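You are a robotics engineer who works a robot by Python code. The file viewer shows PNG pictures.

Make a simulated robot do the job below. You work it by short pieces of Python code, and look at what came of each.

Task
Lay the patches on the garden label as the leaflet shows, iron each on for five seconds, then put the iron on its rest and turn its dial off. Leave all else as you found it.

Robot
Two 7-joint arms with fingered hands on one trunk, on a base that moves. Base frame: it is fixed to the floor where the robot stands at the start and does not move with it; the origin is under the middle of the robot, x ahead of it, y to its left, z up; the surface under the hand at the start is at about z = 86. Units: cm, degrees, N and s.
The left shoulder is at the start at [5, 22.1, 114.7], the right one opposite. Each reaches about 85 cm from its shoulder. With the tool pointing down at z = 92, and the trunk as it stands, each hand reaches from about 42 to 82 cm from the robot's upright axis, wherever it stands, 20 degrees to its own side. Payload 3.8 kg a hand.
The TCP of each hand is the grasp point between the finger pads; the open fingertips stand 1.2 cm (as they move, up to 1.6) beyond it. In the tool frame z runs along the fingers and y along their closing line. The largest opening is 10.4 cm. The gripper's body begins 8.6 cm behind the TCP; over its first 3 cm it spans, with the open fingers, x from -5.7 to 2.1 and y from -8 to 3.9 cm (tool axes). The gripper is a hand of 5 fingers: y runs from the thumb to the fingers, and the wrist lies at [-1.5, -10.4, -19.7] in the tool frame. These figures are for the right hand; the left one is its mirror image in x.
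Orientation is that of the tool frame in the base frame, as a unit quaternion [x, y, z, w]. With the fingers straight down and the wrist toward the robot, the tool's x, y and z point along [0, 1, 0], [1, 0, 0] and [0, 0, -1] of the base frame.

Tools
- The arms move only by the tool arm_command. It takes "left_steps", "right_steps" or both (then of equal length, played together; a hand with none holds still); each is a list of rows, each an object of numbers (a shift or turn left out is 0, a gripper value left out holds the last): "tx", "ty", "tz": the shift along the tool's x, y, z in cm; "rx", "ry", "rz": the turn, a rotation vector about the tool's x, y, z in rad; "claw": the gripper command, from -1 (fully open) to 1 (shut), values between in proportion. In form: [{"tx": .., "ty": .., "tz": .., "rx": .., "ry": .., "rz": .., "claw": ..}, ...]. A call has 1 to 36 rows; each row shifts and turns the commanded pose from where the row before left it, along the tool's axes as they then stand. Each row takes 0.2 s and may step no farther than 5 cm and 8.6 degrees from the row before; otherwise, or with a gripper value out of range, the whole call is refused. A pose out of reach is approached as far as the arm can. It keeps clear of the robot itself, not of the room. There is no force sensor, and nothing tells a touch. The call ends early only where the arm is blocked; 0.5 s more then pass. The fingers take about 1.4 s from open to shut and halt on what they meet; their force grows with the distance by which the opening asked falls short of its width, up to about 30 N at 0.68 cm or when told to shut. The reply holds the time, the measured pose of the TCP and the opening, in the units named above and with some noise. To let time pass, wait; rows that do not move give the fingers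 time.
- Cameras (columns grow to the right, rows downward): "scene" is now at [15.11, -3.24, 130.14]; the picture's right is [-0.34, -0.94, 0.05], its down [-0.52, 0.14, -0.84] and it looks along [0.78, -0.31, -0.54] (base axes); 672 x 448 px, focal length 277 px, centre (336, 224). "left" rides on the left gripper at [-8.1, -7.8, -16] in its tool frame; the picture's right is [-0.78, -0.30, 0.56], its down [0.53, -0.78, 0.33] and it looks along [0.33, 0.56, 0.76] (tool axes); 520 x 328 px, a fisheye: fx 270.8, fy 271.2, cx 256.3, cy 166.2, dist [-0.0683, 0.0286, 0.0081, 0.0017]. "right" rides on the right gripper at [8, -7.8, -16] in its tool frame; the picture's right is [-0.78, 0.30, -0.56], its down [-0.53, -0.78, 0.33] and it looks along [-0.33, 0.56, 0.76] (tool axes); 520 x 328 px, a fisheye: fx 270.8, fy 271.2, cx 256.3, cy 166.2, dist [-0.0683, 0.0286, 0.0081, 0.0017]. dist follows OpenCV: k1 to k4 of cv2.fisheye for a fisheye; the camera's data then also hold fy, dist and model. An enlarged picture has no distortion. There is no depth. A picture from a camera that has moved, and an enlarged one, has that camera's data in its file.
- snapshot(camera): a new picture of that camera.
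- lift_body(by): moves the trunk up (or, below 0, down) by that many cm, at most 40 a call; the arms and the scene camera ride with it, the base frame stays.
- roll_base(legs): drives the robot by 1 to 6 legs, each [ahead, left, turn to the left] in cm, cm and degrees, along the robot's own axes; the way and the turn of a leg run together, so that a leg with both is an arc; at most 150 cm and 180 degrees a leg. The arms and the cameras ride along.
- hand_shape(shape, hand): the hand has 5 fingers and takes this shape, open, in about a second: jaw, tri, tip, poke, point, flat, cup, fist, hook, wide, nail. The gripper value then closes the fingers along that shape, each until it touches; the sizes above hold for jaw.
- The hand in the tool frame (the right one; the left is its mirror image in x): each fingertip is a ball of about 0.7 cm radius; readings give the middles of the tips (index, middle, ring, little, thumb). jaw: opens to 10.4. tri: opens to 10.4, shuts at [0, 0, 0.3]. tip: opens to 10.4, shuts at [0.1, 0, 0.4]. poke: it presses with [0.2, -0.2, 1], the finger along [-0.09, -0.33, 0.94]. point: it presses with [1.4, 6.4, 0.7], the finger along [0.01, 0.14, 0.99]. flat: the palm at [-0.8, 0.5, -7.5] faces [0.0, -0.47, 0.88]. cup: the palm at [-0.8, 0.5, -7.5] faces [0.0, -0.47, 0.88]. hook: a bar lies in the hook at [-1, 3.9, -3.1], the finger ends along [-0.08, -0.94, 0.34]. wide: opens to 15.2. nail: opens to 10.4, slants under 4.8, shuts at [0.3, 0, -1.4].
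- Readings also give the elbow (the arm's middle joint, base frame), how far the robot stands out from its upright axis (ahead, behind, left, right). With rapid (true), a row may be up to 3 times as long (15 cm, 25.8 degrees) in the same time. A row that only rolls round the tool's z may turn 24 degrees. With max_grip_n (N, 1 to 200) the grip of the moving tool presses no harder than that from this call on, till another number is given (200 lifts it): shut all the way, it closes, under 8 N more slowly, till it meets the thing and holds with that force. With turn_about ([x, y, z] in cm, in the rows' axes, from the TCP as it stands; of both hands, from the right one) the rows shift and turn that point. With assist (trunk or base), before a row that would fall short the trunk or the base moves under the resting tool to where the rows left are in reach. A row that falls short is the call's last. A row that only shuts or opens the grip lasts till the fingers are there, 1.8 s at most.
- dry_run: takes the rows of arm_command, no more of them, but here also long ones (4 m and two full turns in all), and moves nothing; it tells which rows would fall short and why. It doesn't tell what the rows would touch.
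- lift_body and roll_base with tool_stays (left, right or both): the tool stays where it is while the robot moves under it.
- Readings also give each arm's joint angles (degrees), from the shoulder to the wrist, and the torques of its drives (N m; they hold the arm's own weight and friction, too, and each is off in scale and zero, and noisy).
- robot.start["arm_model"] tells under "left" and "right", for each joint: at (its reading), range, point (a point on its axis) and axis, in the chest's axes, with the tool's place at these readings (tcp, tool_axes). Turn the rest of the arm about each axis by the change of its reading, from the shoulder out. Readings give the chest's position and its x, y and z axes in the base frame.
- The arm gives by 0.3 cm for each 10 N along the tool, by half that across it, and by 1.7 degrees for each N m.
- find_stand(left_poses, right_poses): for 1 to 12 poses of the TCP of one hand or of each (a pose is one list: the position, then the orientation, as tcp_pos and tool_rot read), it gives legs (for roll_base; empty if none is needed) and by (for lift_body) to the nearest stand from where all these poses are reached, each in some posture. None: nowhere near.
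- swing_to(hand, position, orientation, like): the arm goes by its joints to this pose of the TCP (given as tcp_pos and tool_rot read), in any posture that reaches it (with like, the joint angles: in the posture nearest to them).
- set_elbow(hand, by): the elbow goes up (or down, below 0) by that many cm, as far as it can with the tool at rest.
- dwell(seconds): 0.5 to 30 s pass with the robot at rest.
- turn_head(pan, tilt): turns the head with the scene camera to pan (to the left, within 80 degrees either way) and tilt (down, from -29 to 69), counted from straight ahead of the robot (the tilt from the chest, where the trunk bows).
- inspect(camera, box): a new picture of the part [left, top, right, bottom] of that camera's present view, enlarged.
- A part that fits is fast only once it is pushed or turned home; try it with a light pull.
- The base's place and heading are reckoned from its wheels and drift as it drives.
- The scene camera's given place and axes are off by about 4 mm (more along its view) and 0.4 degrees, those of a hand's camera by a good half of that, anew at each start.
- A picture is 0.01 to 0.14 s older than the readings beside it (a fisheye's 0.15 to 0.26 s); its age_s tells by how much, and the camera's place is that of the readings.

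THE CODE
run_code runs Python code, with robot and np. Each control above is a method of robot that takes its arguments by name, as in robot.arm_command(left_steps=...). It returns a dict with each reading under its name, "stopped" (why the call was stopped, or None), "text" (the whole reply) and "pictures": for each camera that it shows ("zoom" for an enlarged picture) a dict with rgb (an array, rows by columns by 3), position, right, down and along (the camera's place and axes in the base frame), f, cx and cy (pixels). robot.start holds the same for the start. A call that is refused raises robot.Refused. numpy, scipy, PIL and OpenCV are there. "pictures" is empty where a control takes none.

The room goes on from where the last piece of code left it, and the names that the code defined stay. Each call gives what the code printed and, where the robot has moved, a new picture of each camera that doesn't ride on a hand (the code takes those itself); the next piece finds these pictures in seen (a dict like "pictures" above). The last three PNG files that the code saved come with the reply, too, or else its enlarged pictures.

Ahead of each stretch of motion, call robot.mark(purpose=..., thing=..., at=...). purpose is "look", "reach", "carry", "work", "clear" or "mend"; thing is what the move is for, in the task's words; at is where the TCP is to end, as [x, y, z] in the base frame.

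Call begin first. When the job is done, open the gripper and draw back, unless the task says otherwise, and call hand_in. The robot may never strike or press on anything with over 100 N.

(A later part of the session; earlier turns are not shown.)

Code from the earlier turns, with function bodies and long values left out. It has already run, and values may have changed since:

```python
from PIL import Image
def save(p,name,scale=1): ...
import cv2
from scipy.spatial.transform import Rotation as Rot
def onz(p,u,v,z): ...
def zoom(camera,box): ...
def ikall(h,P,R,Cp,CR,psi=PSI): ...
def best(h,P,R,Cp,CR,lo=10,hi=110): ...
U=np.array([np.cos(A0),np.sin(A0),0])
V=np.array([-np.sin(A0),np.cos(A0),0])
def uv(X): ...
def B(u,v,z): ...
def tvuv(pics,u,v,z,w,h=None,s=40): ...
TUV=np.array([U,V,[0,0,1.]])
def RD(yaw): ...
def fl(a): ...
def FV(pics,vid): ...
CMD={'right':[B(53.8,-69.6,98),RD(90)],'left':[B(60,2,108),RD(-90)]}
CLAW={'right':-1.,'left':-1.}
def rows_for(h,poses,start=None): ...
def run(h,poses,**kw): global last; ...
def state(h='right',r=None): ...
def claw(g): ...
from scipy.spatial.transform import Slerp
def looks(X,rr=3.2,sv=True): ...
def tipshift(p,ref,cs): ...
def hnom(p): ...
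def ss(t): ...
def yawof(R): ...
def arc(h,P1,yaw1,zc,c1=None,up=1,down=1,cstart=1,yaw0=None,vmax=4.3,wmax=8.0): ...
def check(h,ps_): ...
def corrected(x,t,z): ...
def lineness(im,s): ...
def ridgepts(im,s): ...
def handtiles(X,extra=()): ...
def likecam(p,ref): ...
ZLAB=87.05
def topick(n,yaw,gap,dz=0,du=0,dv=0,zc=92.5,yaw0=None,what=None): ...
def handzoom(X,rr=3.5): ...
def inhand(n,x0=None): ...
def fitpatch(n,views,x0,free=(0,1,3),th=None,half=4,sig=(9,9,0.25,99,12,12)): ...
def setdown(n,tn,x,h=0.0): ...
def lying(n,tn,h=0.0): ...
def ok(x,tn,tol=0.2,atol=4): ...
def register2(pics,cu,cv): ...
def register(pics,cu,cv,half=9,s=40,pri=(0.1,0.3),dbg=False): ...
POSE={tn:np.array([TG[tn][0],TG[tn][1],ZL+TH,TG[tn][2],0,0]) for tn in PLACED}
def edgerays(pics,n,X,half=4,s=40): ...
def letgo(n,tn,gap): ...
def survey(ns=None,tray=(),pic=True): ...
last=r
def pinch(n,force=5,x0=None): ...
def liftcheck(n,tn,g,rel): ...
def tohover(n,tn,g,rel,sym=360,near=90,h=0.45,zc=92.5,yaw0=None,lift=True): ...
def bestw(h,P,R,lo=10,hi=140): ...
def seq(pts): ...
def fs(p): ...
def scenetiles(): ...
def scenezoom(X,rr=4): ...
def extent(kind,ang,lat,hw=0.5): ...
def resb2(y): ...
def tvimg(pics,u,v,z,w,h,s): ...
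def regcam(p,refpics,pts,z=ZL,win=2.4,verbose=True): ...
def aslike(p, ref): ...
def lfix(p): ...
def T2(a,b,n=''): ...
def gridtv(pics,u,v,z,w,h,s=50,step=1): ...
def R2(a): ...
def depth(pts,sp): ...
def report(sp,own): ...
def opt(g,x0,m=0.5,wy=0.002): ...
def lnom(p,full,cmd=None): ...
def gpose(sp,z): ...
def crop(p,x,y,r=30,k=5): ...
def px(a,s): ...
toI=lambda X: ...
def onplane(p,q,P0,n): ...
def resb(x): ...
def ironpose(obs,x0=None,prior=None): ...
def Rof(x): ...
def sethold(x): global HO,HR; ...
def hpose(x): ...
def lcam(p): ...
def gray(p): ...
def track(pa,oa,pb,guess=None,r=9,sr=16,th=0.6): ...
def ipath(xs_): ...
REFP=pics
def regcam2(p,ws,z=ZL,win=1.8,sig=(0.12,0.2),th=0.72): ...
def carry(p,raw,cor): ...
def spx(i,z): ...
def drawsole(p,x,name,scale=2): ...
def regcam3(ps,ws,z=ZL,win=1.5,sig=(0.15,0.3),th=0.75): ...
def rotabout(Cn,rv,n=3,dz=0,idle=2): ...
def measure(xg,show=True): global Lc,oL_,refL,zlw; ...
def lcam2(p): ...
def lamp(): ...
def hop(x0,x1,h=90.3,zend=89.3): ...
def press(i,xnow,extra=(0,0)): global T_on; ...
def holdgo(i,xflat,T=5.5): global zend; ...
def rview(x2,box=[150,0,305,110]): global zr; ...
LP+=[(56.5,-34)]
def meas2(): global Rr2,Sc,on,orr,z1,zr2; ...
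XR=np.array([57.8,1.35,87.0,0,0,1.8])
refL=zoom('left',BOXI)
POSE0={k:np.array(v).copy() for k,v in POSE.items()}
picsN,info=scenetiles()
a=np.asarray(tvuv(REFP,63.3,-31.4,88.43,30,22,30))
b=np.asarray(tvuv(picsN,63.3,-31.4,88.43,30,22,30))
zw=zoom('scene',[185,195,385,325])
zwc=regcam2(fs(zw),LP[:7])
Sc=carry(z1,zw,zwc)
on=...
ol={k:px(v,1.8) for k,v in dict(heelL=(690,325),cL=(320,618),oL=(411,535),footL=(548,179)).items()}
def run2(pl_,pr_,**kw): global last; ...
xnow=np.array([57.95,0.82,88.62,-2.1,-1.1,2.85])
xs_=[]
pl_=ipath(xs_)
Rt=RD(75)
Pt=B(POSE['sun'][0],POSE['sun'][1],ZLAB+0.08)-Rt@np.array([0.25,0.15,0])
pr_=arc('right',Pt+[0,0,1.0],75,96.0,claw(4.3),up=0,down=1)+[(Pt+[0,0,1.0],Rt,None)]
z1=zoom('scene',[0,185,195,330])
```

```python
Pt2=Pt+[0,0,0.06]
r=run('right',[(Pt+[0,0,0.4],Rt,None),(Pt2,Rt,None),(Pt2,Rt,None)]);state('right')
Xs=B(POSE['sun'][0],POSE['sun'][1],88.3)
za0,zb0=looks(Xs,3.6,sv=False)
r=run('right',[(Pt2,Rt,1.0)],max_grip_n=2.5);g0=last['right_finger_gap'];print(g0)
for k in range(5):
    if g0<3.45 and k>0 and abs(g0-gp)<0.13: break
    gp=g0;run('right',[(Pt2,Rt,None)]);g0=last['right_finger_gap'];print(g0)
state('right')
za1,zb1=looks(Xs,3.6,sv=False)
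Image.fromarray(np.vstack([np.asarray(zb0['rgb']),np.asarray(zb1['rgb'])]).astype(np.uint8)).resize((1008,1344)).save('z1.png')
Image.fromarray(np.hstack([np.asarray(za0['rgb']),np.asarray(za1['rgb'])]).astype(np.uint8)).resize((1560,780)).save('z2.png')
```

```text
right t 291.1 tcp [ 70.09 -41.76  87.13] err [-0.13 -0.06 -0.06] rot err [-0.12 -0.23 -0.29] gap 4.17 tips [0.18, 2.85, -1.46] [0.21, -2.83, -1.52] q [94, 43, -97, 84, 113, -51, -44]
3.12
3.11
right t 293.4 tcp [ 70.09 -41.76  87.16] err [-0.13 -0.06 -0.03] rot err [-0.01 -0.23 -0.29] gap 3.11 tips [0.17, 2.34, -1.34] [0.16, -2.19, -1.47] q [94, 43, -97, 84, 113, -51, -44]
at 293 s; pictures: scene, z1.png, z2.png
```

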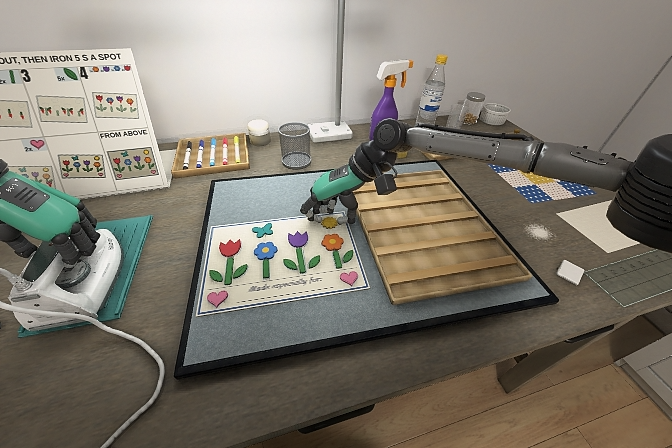

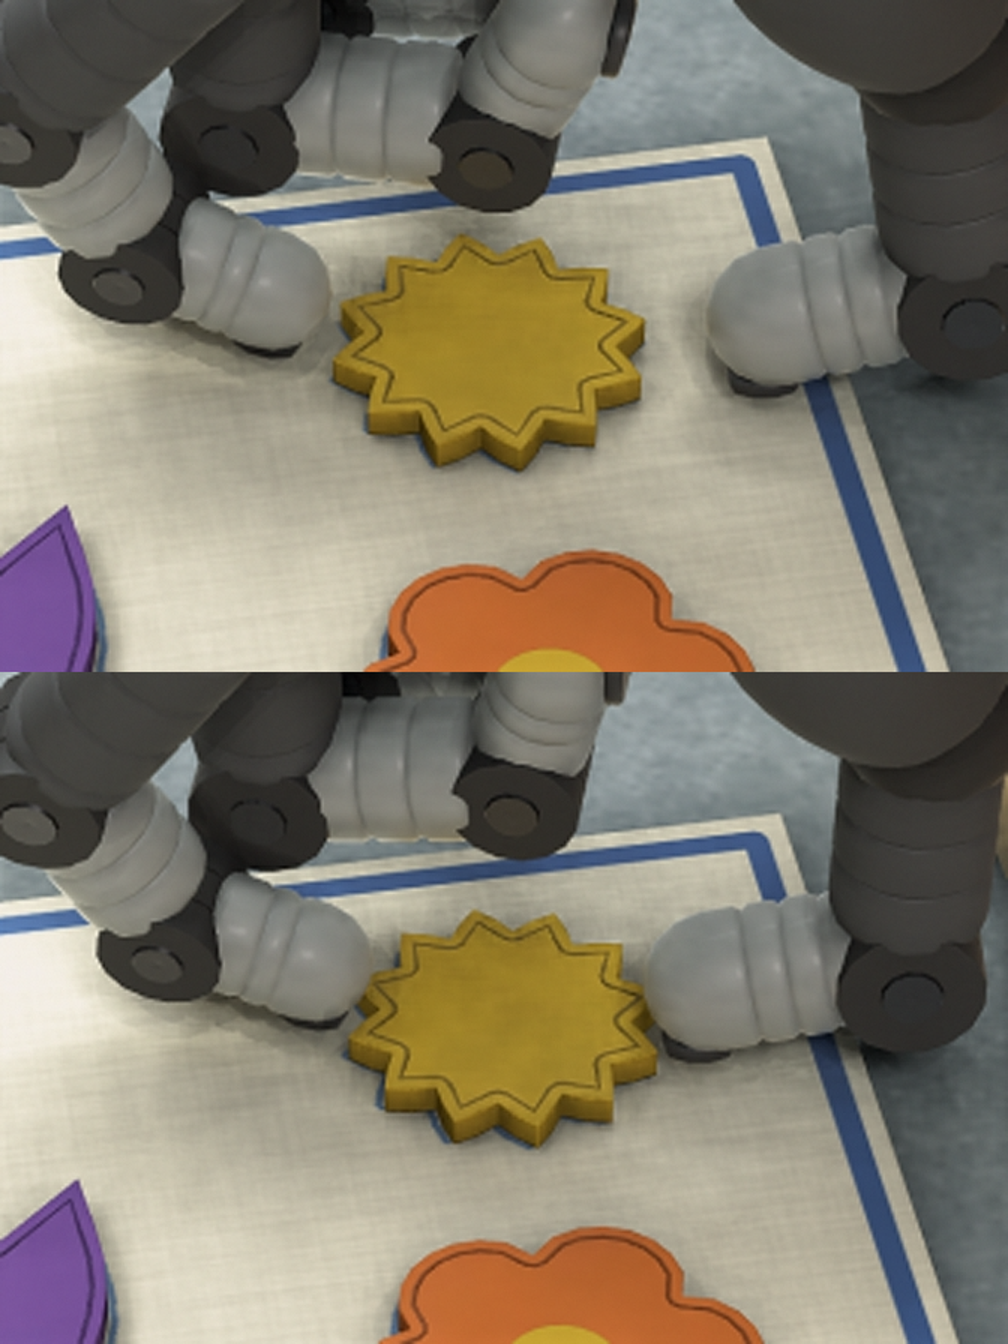

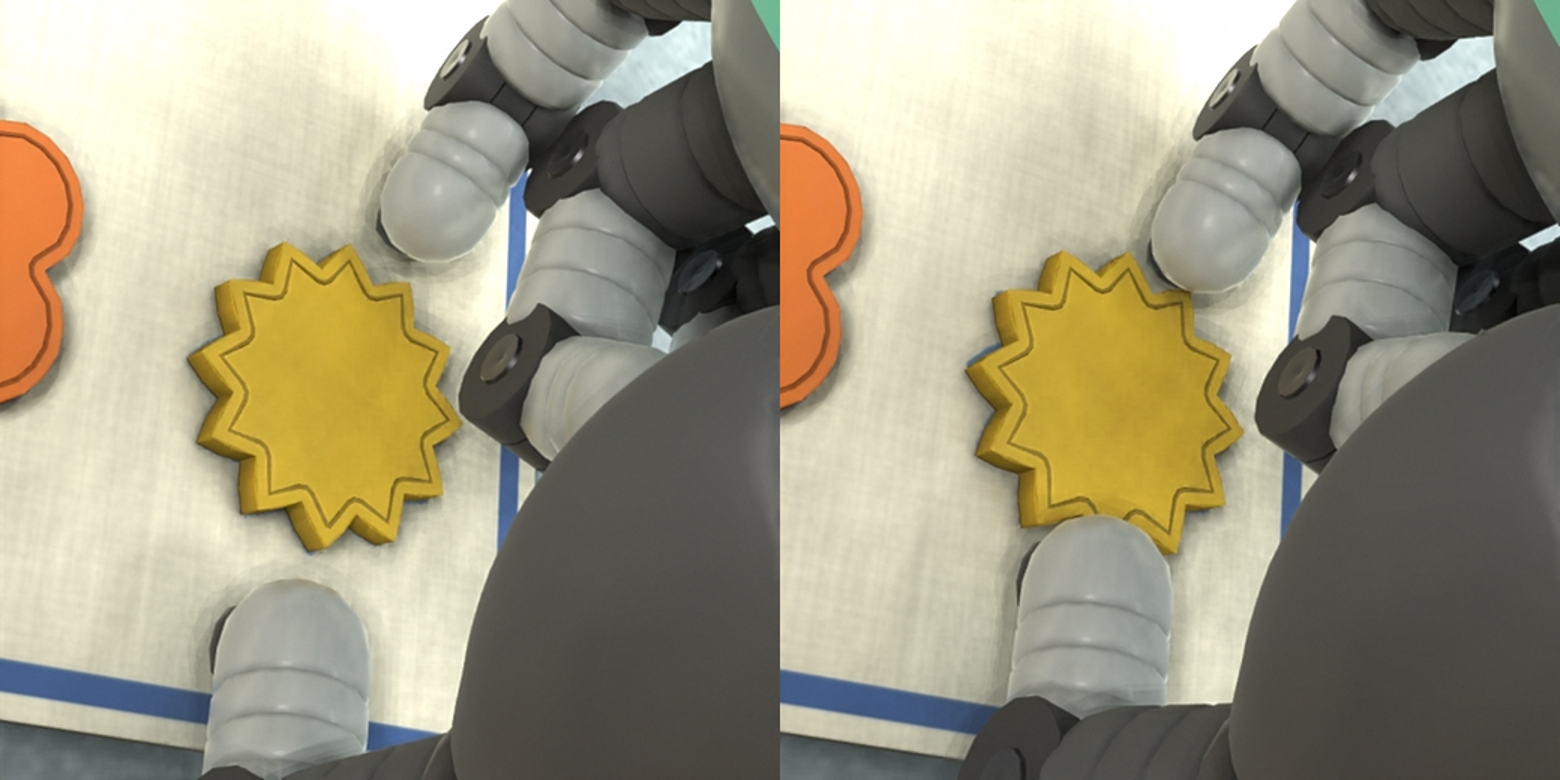

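```python
print(zb0['position'],zb1['position'],zb0['f'],zb1['f'])
A0_=np.asarray(tvuv([fs(zb0)],69.5,-41.5,88.43,10,9,70));A1_=np.asarray(tvuv([fs(zb1)],69.5,-41.5,88.43,10,9,70))
Image.fromarray(np.hstack([A0_,A1_])).save('z1.png')
def gA(a): return cv2.cvtColor(a.astype(np.uint8),cv2.COLOR_RGB2GRAY).astype(np.float32)
def eccm(a,b,u,v,r,mode=cv2.MOTION_EUCLIDEAN,c=(69.5,-41.5),s=70):
    H,W=a.shape[:2];x=int(W/2-(v-c[1])*s);y=int(H/2-(u-c[0])*s);R=int(r*s)
    ta=gA(a)[y-R:y+R,x-R:x+R];M=np.float32([[1,0,x-R],[0,1,y-R]])
    cc,M=cv2.findTransformECC(ta,gA(b),M,mode,(3,200,1e-6),None,3)
    p=M@[R,R,1];return round(cc,3),round(-(p[1]-y)/s,3),round(-(p[0]-x)/s,3),round(-np.degrees(np.arctan2(M[1,0],M[0,0])),2)
print('sun',eccm(A0_,A1_,70.0,-41.48,1.3));print('corner',eccm(A0_,A1_,72.7,-44.7,0.7,cv2.MOTION_TRANSLATION));print('flO',eccm(A0_,A1_,66.3,-41.1,0.9,cv2.MOTION_TRANSLATION))
picsM=[fs(zoom('scene',[175,200,400,385]))]
a=np.asarray(tvuv([fs(zw)],60,-31.4,88.11,34,16,30));b=np.asarray(tvuv([fs(zoom('scene',[185,195,385,325]))],60,-31.4,88.11,34,16,30))
Image.fromarray(np.vstack([a,b,np.clip(128+2*(a.astype(int)-b),0,255).astype(np.uint8)])).save('z2.png')
```

```text
[ 21.47 -38.41 128.44] [ 21.47 -38.41 128.44] 3413.4 3413.4
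sun (0.539, np.float64(-0.077), np.float64(0.024), np.float32(0.64))
corner (0.989, np.float64(-0.095), np.float64(-0.147), np.float32(-0.0))
flO (0.994, np.float64(-0.077), np.float64(-0.118), np.float32(-0.0))
at 293 s; pictures: z1.png, z2.png
```

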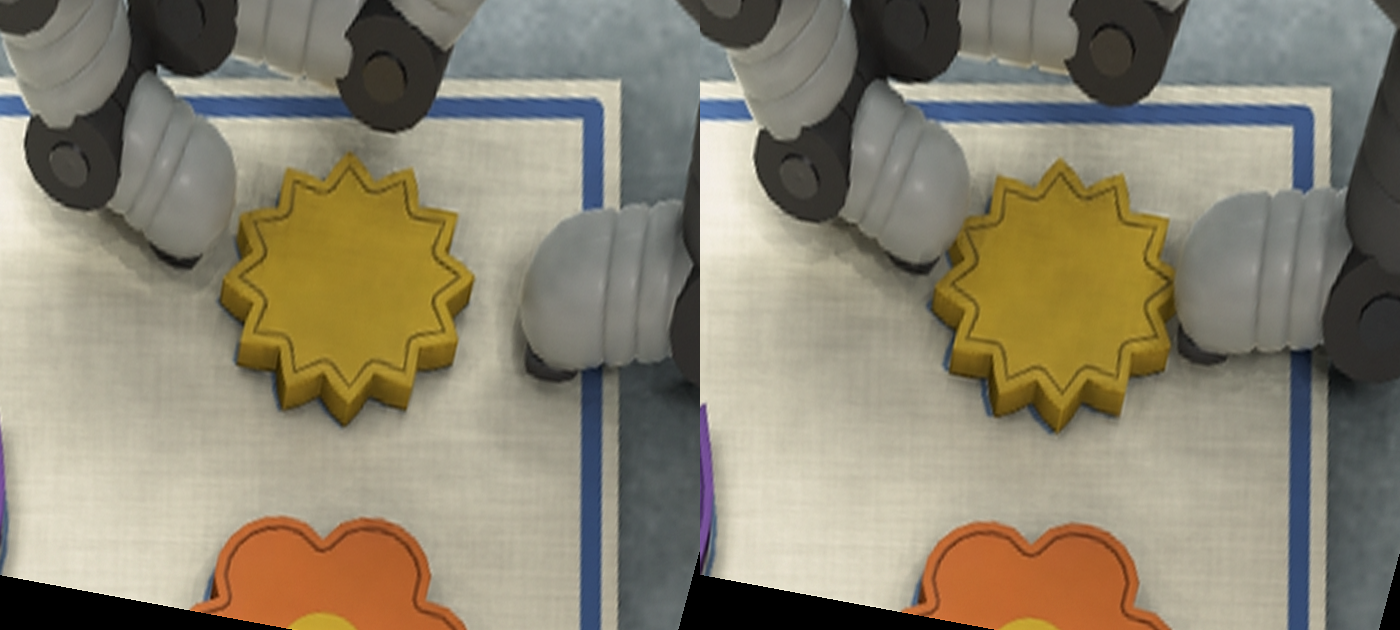

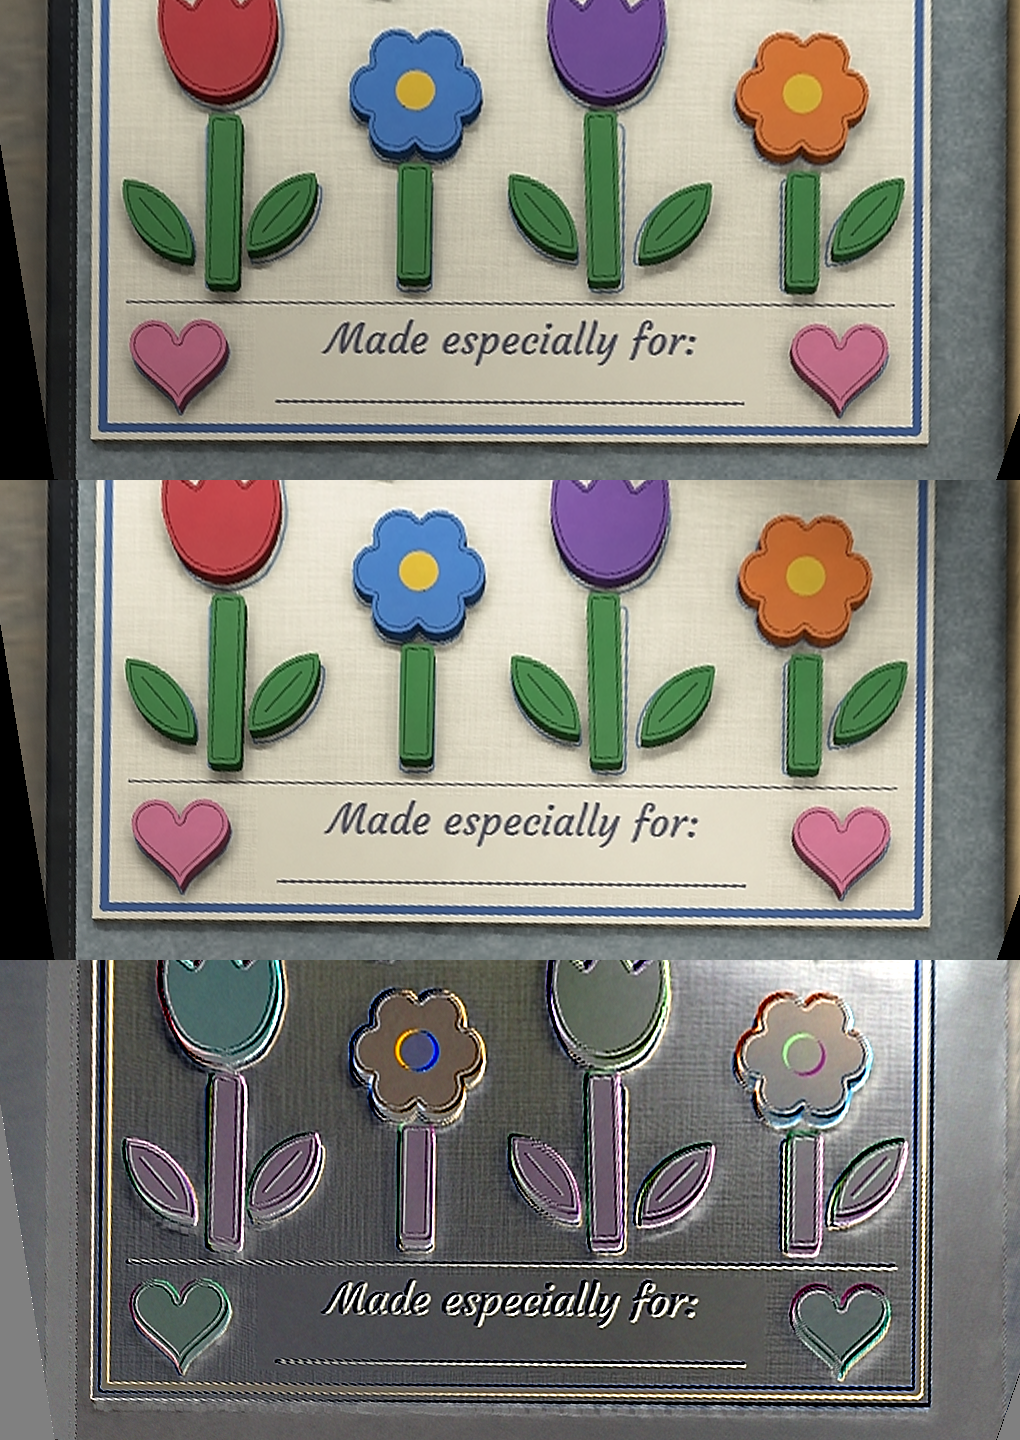

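```python
BXS=[300,200,365,245]
def shot(): return zoom('scene',BXS),zoom('right',[215,95,345,215])
b0,a0=shot()
r=run('right',[(Pt2+[0,0,0.2],Rt,None),(Pt2+[0,0,0.35],Rt,None),(Pt2+[0,0,0.35],Rt,None),(Pt2+[0,0,0.35],Rt,None)]);state('right')
b1,a1=shot()
Image.fromarray(np.vstack([np.asarray(b0['rgb']),np.asarray(b1['rgb'])]).astype(np.uint8)).resize((1008,1344)).save('z1.png')
Image.fromarray(np.hstack([np.asarray(a0['rgb']),np.asarray(a1['rgb'])]).astype(np.uint8)).resize((1560,780)).save('z2.png')
A0_=np.asarray(tvuv([fs(b0)],69.5,-41.5,88.43,10,9,70));A1_=np.asarray(tvuv([fs(b1)],69.5,-41.5,88.43,10,9,70))
print('sun',eccm(A0_,A1_,69.6,-41.6,1.1,cv2.MOTION_TRANSLATION));print('corner',eccm(A0_,A1_,72.7,-44.5,0.5,cv2.MOTION_TRANSLATION));print('flO',eccm(A0_,A1_,66.3,-41.1,0.9,cv2.MOTION_TRANSLATION))
```

```text
right t 294.3 tcp [ 70.13 -41.65  87.53] err [-0.09  0.05 -0.01] rot err [-0.01 -0.23 -0.29] gap 3.1 tips [0.17, 2.34, -1.34] [0.16, -2.19, -1.47] q [94, 43, -96, 84, 113, -51, -44]
sun (0.534, np.float64(0.094), np.float64(-0.127), np.float32(-0.0))
Traceback (most recent call last):
  File "code140", line 9, in <module>
    print('sun',eccm(A0_,A1_,69.6,-41.6,1.1,cv2.MOTION_TRANSLATION));print('corner',eccm(A0_,A1_,72.7,-44.5,0.5,cv2.MOTION_TRANSLATION));print('flO',eccm(A0_,A1_,66.3,-41.1,0.9,cv2.MOTION_TRANSLATION))
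                                                                                    ~~~~^^^^^^^^^^^^^^^^^^^^^^^^^^^^^^^^^^^^^^^^^^^^^^^
  File "code139", line 8, in eccm
    cc,M=cv2.findTransformECC(ta,gA(b),M,mode,(3,200,1e-6),None,3)
         ~~~~~~~~~~~~~~~~~~~~^^^^^^^^^^^^^^^^^^^^^^^^^^^^^^^^^^^^^
cv2.error: OpenCV(4.12.0) /io/opencv/modules/video/src/ecc.cpp:589: error: (-7:Iterations do not converge) The algorithm stopped before its convergence. The correlation is going to be minimized. Images may be uncorrelated or non-overlapped in function 'findTransformECC'
at 294 s; pictures: scene, z1.png, z2.png
```

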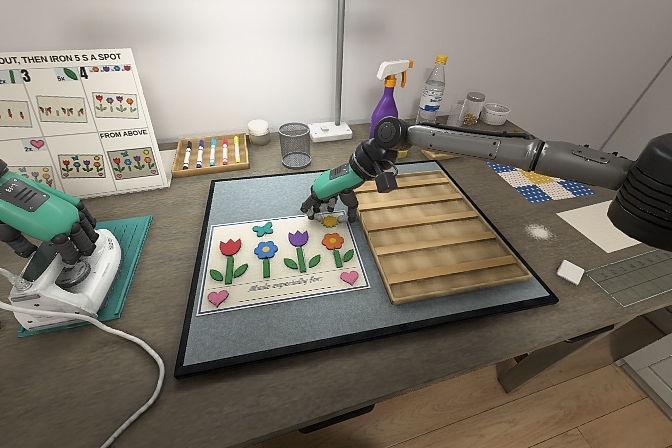

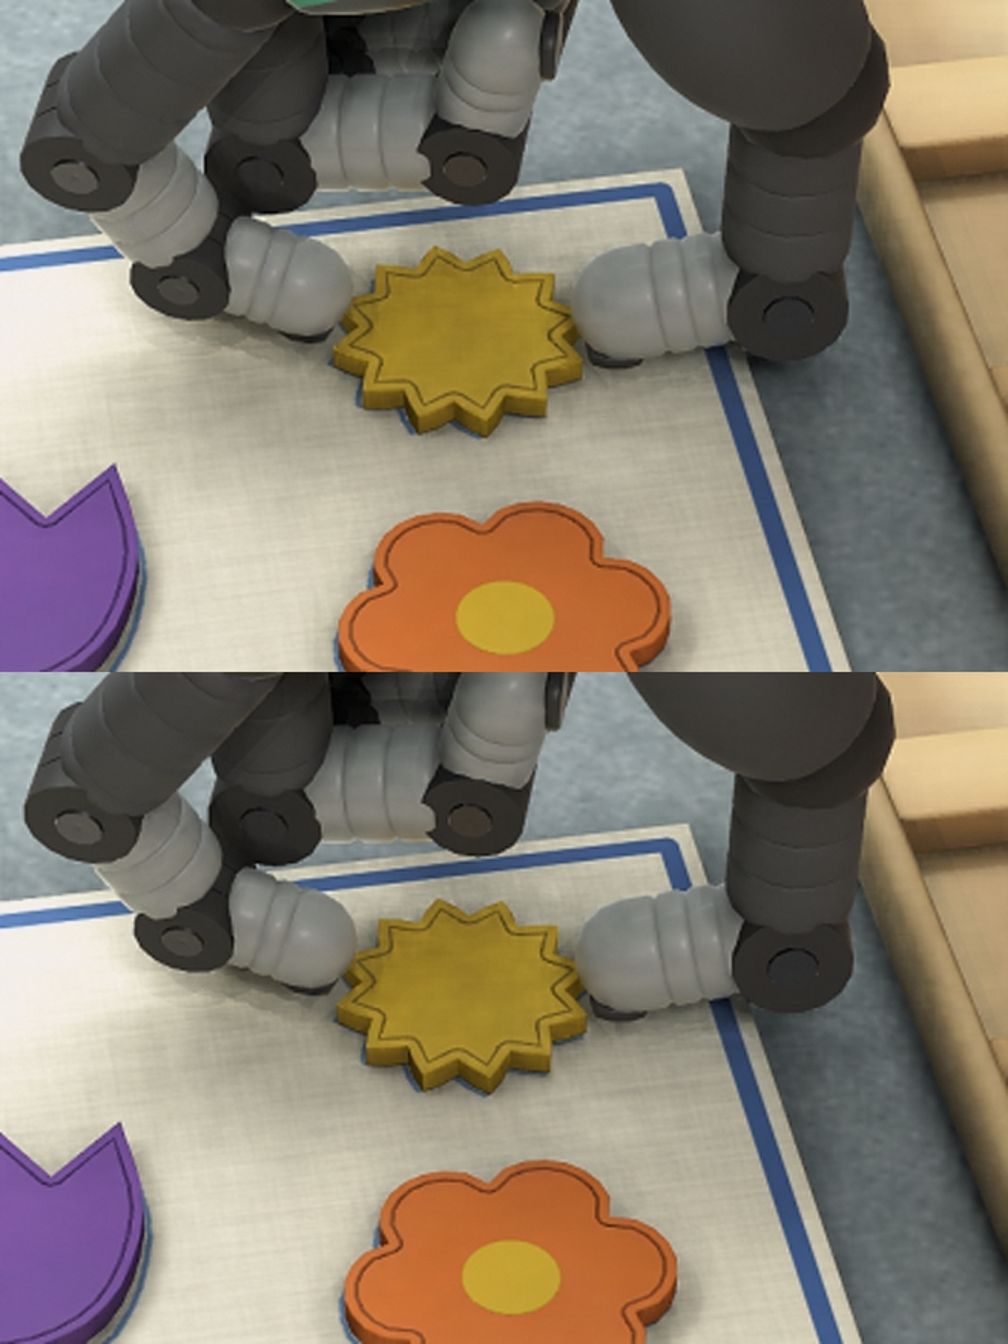

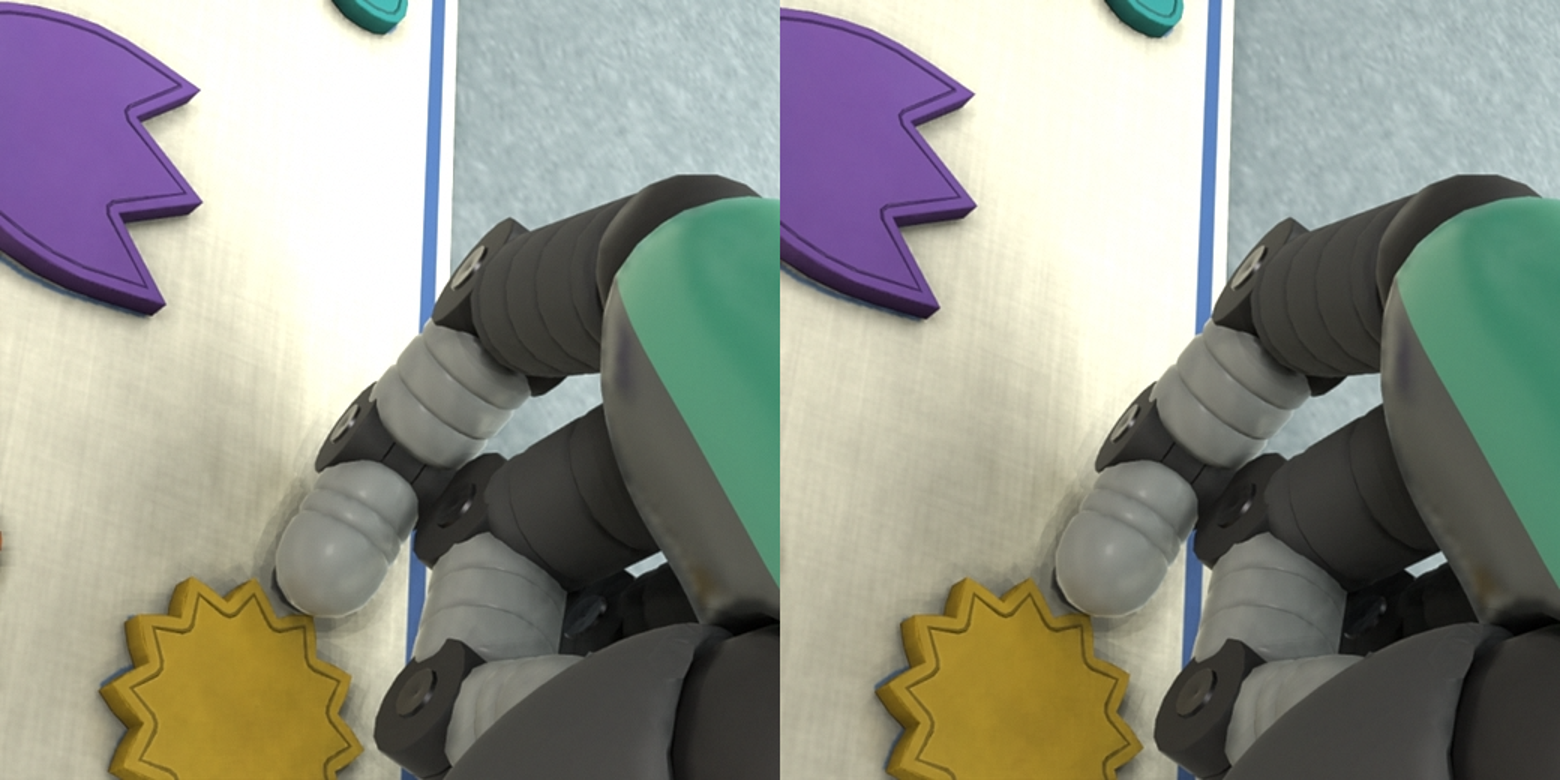

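```python
Pb_=Pt2+Rt@np.array([0,0.13,0])
robot.mark(purpose='clear',thing='sun patch',at=fl(B(66,-62,98)))
r=run('right',[(Pb_+[0,0,0.12],Rt,None),(Pb_,Rt,None),(Pb_,Rt,claw(4.4))]);state('right')
ps_=[(Pb_+[0,0,0.7],Rt,None),(Pb_+[0,0,2.8],Rt,None)];P0,R0=CMD['right'];CMD['right']=[ps_[-1][0],Rt]
ps_+=arc('right',B(64,-64,98),72,98,None,up=0,down=0);CMD['right']=[P0,R0]
print([np.round(uv(p[0]),1).tolist() for p in ps_]);assert check('right',ps_)
r=run('right',ps_,max_grip_n=200);state('right')
survey(pic=True)
# geometry of the left hand on the handle
z1=zoom('scene',[0,185,195,330]);Sc=fs(z1)
on={k:px(v,2.2) for k,v in dict(lamp=(345,404),H=(770,439),y=(727,362),ptr=(644,595),cR=(699,620),oR=(739,532),N=(558,554),scU=(249,816),scR=(524,869),scL=(204,928)).items()}
XI=ironpose([(Sc,on)],XR)
P_,R_=CMD['left'];print('tool axes in uvz',TUV@R_)
Hc=B(*XI[:3])+Rof(XI)@np.array([5.7,0,8.15]);print('handle centre in tool',R_.T@(Hc-P_))
for t in last['left_fingertips']: print(Rof(XI).T@(P_+R_@np.array(t)-B(*XI[:3])))
```

```text
right t 296.1 tcp [ 70.19 -41.65  87.21] err [-0.06 -0.07  0.02] rot err [-0.01 -0.23 -0.29] gap 4.35 tips [0.19, 2.94, -1.37] [0.05, -3.04, -1.56] q [94, 43, -96, 84, 113, -51, -44]
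[[70.3, -41.6, 87.9], [70.3, -41.6, 90.0], [69.9, -42.7, 94.7], [69.2, -45.4, 97.6], [68.2, -49.1, 98.0], [67.1, -52.8, 98.0], [66.1, -56.5, 98.0], [65.1, -60.2, 98.0], [64.3, -62.9, 98.0], [64.0, -64.0, 98.0]]
right t 298.5 tcp [ 63.96 -64.03  98.06] err [-0.04 -0.03  0.06] rot err [ 0.34 -0.02  0.2 ] gap 4.35 tips [0.19, 2.94, -1.37] [0.05, -3.04, -1.56] q [98, 74, -86, 90, 122, -74, -60]
stL1 off [-0.07 -0.09 -1.29] 0.016 | stL2 off [0.09 0.15 1.48] 0.012 | stS1 off [ 0.15 -0.02 -0.73] 0.013 | stS2 off [-0.05 -0.11 -0.2 ] 0.008 | lf2 off [ 0.19  0.09 -0.24] 0.014 | lf4 off [-0.07 -0.18 -1.92] 0.024 | lf5 off [ 0.1  -0.19 -0.47] 0.022 | lf3 off [ 0.17  0.02 -0.25] 0.015 | lf1 off [-0.08 -0.01 -1.07] 0.022 | flB off [ 0.09 -0.05 -0.72] 0.023 | tulP off [ 0.22  0.05 -1.37] 0.026 | tulR off [0.21 0.1  3.01] 0.027 | flO off [ 0.05 -0.07 -0.75] 0.018 | sun off [ 0.01 -0.04  1.6 ] 0.028 | but off [-0.02 -0.13 -0.32] 0.023 | h1 off [0.1 0.  1. ] 0.029 | h2 off [0.06 0.04 0.41] 0.034 | 
u,v,z,roll,pitch,yaw [57.77  1.36 87.39 -0.17 -0.08  2.09] rms 0.5 max 1.0
tool axes in uvz [[ 0.99 -0.15  0.06]
 [-0.16 -0.91  0.38]
 [ 0.   -0.38 -0.92]]
handle centre in tool [ 0.44  0.13 -2.28]
[ 4.72 -0.19  5.28]
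[ 6.33 -0.16  5.69]
[ 7.79 -0.79  5.67]
[ 9.26 -1.84  6.63]
[5.79 2.73 6.54]
at 298 s; pictures: scene, lab.png
```

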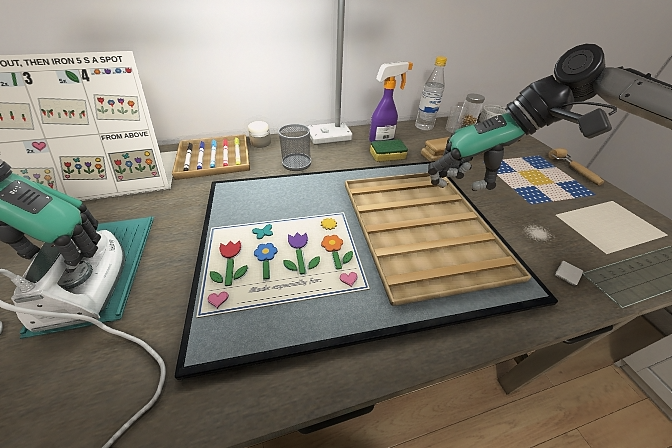

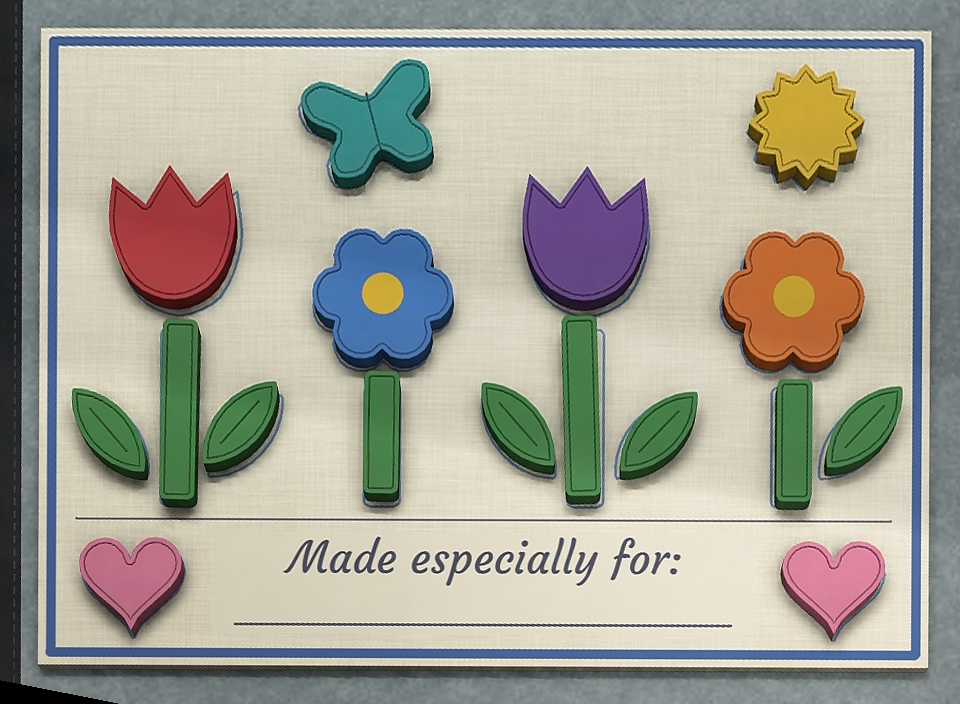

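```python
old=None
z1=zoom('scene',[0,185,195,330]);save(z1,'z1.png',2.2);Sc=fs(z1)
P_,R_=CMD['left'];XI0=np.array([57.77,1.36,87.0,0,0,2.0]);Hc=B(*XI0[:3])+Rof(XI0)@np.array([5.7,0,8.15])
Rv=RD(-90+2.0-4);Pv=Hc-Rv@np.array([0.3,0,-1.3])
sl=Slerp([0,1],Rot.from_matrix([R_,Rv]));h0=R_.T@(Hc-P_)
rel=[]
for f_,g_,up in [(0,3.3,0),(0.2,4.6,0),(0.48,5.8,0),(0.76,7,0),(1,7.6,0.5),(1,7.6,2.6),(1,7.6,5.6)]:
    R=sl(f_).as_matrix();hh=h0+(np.array([0.3,0,-1.3])-h0)*f_;P=Hc-R@hh+[0,0,up];rel.append((P,R,claw(g_)))
    tips=[(-0.6,g_/2+0.7,0.3),(1.1,g_/2+0.7,0.35),(2.7,g_/2+0.8,0),(4.3,g_/2+0.9,-1.3),(0,-g_/2-0.75,0.3)]
    print(g_,[np.round(Rof(XI0).T@(P+R@np.array(t)-B(*XI0[:3])),1).tolist() for t in tips])
def Rfinger(f,psi):
    f=np.array(f,float);f=TUV.T@f/np.linalg.norm(f)
    y=np.cos(np.radians(psi))*U+np.sin(np.radians(psi))*V
    R0=RD(psi);d=R0@np.array([-0.01,0.14,0.99]);d/=np.linalg.norm(d);ax=np.cross(d,f);a=np.arcsin(np.linalg.norm(ax))
    return Rot.from_rotvec(ax/np.linalg.norm(ax)*a).as_matrix()@R0
Cp=np.array(last['chest position']);CR=np.array(last['chest axes']).T
TIP=np.array([-1.4,6.3,0.0]);DC=B(*XI0[:3])+Rof(XI0)@np.array([5.2,0,4.46])
for psi in (-90,-70,-55,-40,-20):
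  for a in (0,0.15):
    R=Rfinger((a,-0.58,-0.8),psi);P=DC+2.1*V+[0,0,0.7]-R@TIP
    m,q,ps=best('left',P,R,Cp,CR);print(psi,a,'tcp',uv(P).round(1),'wrist',uv(P+R@[1.5,-10.4,-19.7]).round(1),'cam',uv(P+R@[-8.1,-7.8,-16]).round(1),round(m),None if q is None else q.round(),ps)
```

```text
3.3 [[4.5, -0.8, 5.3], [6.1, -1.1, 5.3], [7.7, -1.6, 5.6], [9.1, -2.5, 6.7], [5.9, 3.4, 7.1]]
4.6 [[4.4, -1.8, 5.3], [6.1, -2.0, 5.3], [7.6, -2.5, 5.6], [9.1, -3.3, 6.8], [5.9, 3.8, 7.2]]
5.8 [[4.3, -2.8, 5.6], [6.0, -3.0, 5.5], [7.6, -3.4, 5.9], [9.1, -4.0, 7.1], [5.9, 4.1, 7.0]]
7 [[4.4, -3.8, 6.0], [6.1, -4.0, 6.0], [7.7, -4.3, 6.3], [9.2, -4.7, 7.6], [5.8, 4.5, 6.8]]
7.6 [[4.5, -4.4, 7.1], [6.2, -4.5, 7.0], [7.8, -4.8, 7.4], [9.4, -5.0, 8.7], [5.7, 4.6, 7.1]]
7.6 [[4.5, -4.4, 9.2], [6.2, -4.5, 9.1], [7.8, -4.8, 9.5], [9.4, -5.0, 10.8], [5.7, 4.6, 9.2]]
7.6 [[4.5, -4.4, 12.2], [6.2, -4.5, 12.1], [7.8, -4.8, 12.5], [9.4, -5.0, 13.8], [5.7, 4.6, 12.2]]
-90 0 tcp [64.3  9.2 89.2] wrist [ 65.6  27.6 101.8] cam [56.1 23.5 99.7] 15 [  91.   56. -112.   37.  -11.  100.   63.] 110.0
-90 0.15 tcp [64.4  9.3 89.4] wrist [ 62.8  27.7 102. ] cam [53.9 23.1 98.6] 26 [  97.   64. -117.   51.   -8.   89.   57.] 110.0
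-70 0 tcp [62.2  9.3 89.2] wrist [ 61.   27.7 101.7] cam [ 52.6  21.2 101.4] 30 [ 86.  70. -98.  57. -18.  85.  84.] 100.0
-70 0.15 tcp [62.3  9.3 89.1] wrist [ 58.2  27.5 101.3] cam [50.4 20.5 99.8] 39 [ 84.  77. -98.  66. -15.  76.  77.] 100.0
-55 0 tcp [60.7  9.  89.4] wrist [ 57.6  27.  102.3] cam [ 50.7  18.9 103. ] 41 [  89.   79. -102.   70.  -19.   74.   97.] 100.0
-55 0.15 tcp [60.8  8.9 89.1] wrist [ 54.8  26.6 101.4] cam [ 48.5  18.1 101.1] 49 [ 84.  84. -97.  77. -16.  66.  89.] 100.0
-40 0 tcp [59.3  8.4 89.8] wrist [ 54.5  25.5 103.3] cam [ 49.6  16.3 104.9] 49 [ 27.  84. -32.  81. -33.  66. 118.] 90.0
-40 0.15 tcp [59.4  8.2 89.3] wrist [ 51.8  25.  101.9] cam [ 47.3  15.4 102.9] 54 [-11.  76.  11.  87. -40.  61. 117.] 80.0
-20 0 tcp [57.7  7.1 90.7] wrist [ 51.3  22.7 105.3] cam [ 49.5  12.5 107.6] 45 [-13.  70.  22.  95. 119. -66. -26.] 70.0
-20 0.15 tcp [57.8  6.9 90. ] wrist [ 48.4  22.  103.5] cam [ 46.9  11.7 105.5] 43 [ -9.  52.  29. 101. 104. -70. -26.] 50.0
at 298 s; pictures: z1.png
```

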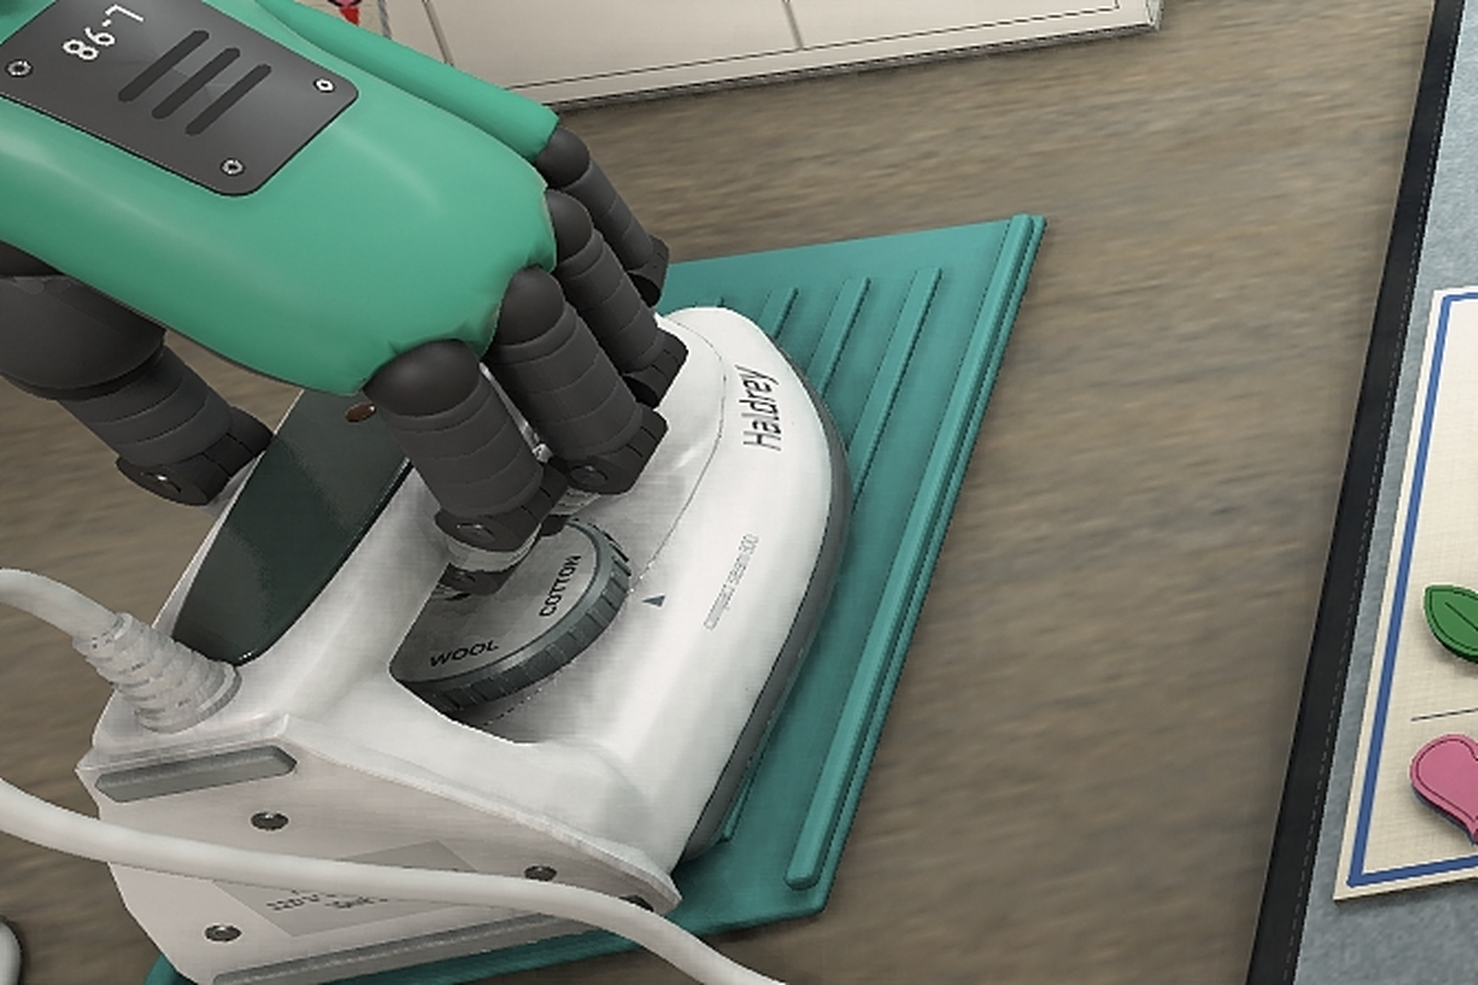

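```python
FD=np.array([0.05,-0.58,-0.8]);FD/=np.linalg.norm(FD);Fw=TUV.T@FD
RF=Rfinger(FD,-45)
def onD(phi,r=2.1,h=0.7):
    """ball centre over the dial; phi from the left side, + toward the nose"""
    return DC+Rof(XI0)@np.array([r*np.sin(np.radians(phi)),r*np.cos(np.radians(phi)),h])
Ppre=onD(30)-6.5*Fw-RF@TIP
P5,R5,_=rel[-1];sl=Slerp([0,1],Rot.from_matrix([R5,RF]));print(uv(P5),uv(Ppre),np.degrees((Rot.from_matrix(RF@R5.T)).magnitude()))
go=[]
for fp,fr,z in [(0.06,0.09,102.4),(0.2,0.22,103),(0.38,0.36,102.7),(0.57,0.5,101.7),(0.74,0.64,100),(0.87,0.78,98),(0.96,0.91,96),(1,1,Ppre[2])]:
    P=P5+(Ppre-P5)*fp;P[2]=z;R=sl(fr).as_matrix();go.append((P,R,None))
    tips=[(-0.6,4.5,0.3),(1.1,4.5,0.35),(2.7,4.6,0),(4.3,4.7,-1.3),(0,-4.55,0.3)]
    print([np.round(Rof(XI0).T@(P+R@np.array(t)-B(*XI0[:3])),1).tolist() for t in tips])
work=[(onD(p)-RF@TIP,RF,None) for p in (55,0,-55)]
print(robot.dry_run(left_steps=rows_for('left',rel+go+work))['text'])
print(robot.start['arm_model']['left'].keys() if isinstance(robot.start['arm_model']['left'],dict) else [j['range'] for j in robot.start['arm_model']['left']])
for ps in (50,60,70,80,90): 
    Q,mg,el=ikall('left',work[1][0],RF,Cp,CR,np.radians([ps]));print(ps,Q[0,0].round(),mg[0,0].round(),Q[1,0].round(),mg[1,0].round())
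```

```text
[63.17  1.57 99.45] [60.39 12.12 94.76] 52.68643700741044
[[4.6, -3.8, 15.3], [6.3, -3.9, 15.2], [7.9, -3.9, 15.5], [9.6, -4.0, 16.8], [5.3, 5.2, 14.9]]
[[4.7, -2.4, 16.2], [6.4, -2.2, 16.0], [8.1, -2.2, 16.3], [9.7, -2.0, 17.5], [4.5, 6.6, 15.2]]
[[4.8, -0.4, 16.2], [6.5, -0.1, 16.0], [8.1, 0.1, 16.2], [9.7, 0.6, 17.3], [3.5, 8.4, 14.7]]
[[4.8, 1.7, 15.5], [6.4, 2.1, 15.2], [8.0, 2.6, 15.3], [9.7, 3.3, 16.3], [2.6, 10.2, 13.4]]
[[4.9, 3.7, 14.0], [6.5, 4.3, 13.6], [8.0, 4.9, 13.6], [9.6, 5.8, 14.6], [1.7, 11.8, 11.5]]
[[5.1, 5.3, 12.2], [6.5, 6.0, 11.7], [8.0, 6.8, 11.7], [9.5, 7.9, 12.5], [1.0, 12.8, 9.4]]
[[5.3, 6.5, 10.4], [6.6, 7.3, 9.8], [8.0, 8.2, 9.6], [9.4, 9.6, 10.3], [0.4, 13.4, 7.2]]
[[5.5, 7.1, 9.3], [6.7, 8.1, 8.6], [8.0, 9.0, 8.4], [9.4, 10.5, 9.0], [0.0, 13.6, 5.9]]
every row is in reach
left fingertips at the last pose, as now bent (base frame): [[58.7, -6.1, 90.0], [59.8, -5.0, 89.5], [61.4, -4.6, 89.1], [63.1, -3.6, 89.7], [57.4, -3.4, 88.8]]
dict_keys(['at', 'range', 'point', 'axis', 'slides', 'tcp', 'tool_axes'])
50 [ 13.  57.  11.  80. 113. -84. -53.] 31.0 [ 13.  57.  11.  80. -67.  84. 127.] 31.0
60 [ 11.  63.   5.  80. 122. -79. -56.] 36.0 [ 11.  63.   5.  80. -58.  79. 124.] 36.0
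70 [ 10.  70.  -1.  80. 131. -74. -60.] 33.0 [ 10.  70.  -1.  80. -49.  74. 120.] 41.0
80 [ 13.  77. -11.  80. 140. -70. -64.] 24.0 [ 13.  77. -11.  80. -40.  70. 116.] 45.0
90 [ 27.  83. -33.  80. 150. -66. -70.] 14.0 [ 27.  83. -33.  80. -30.  66. 110.] 49.0
at 298 s; pictures: scene
```

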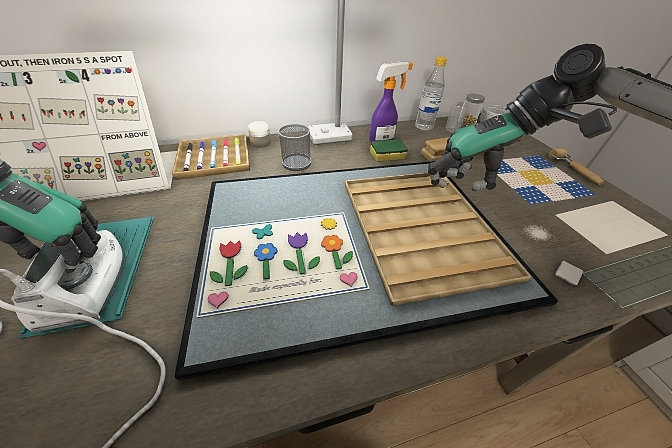

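```python
for (P,R,c),z in zip(go,[101,101.4,101.1,100.2,98.8,97.2,95.6]): P[2]=z
robot.mark(purpose='clear',thing='iron',at=fl(rel[-1][0]))
r=run('left',rel[:1]);state('left')
r=run('left',rel[1:]);state('left')
zq=zoom('scene',[0,185,195,330])
robot.mark(purpose='reach',thing='iron dial',at=fl(onD(55)-RF@TIP))
r=run('left',go);state('left')
last=robot.hand_shape(shape='point',hand='left');CLAW['left']=-1
state('left');print(last['left_fingertips'],uv(np.array(last['left_elbow'])))
z1=zoom('scene',[0,185,195,330]);save(z1,'z1.png',2.2)
lf=robot.snapshot(camera='left')['pictures']['left'];save(lf,'z2.png',2)
```

```text
left t 300.0 tcp [63.22  2.75 93.47] err [ 0.03  0.1  -0.02] rot err [-0.16 -0.13 -0.18] gap 3.29 tips [-0.58, 2.36, 0.38] [0.0, -2.44, 0.23] q [89, 65, -78, 91, 100, -90, -73]
left t 301.7 tcp [63.2   1.5  99.56] err [ 0.03 -0.07  0.11] rot err [-0.11 -0.01 -0.14] gap 7.46 tips [-0.6, 4.52, 0.42] [-0.03, -4.66, 0.3] q [87, 67, -68, 82, 120, -92, -74]
left t 303.8 tcp [60.31 12.3  94.72] err [-0.08  0.18 -0.04] rot err [ 0.09  0.21 -0.34] gap 7.46 tips [-0.6, 4.52, 0.42] [-0.03, -4.66, 0.3] q [68, 85, -69, 73, 153, -74, -68]
left t 305.4 tcp [60.32 12.28 94.75] err [-0.07  0.16 -0.01] rot err [-0.05  0.04 -0.18] gap 0.0 tips [-1.38, 6.71, -0.2] [-1.88, 3.35, -2.69] q [68, 85, -69, 73, 153, -74, -68]
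[[-1.38, 6.71, -0.2], [1.04, -0.88, -5.2], [2.49, -0.94, -5.88], [3.68, -1.04, -5.97], [-1.88, 3.35, -2.69]] [ 24.17  19.91 113.33]
at 305 s; pictures: scene, z1.png, z2.png
```

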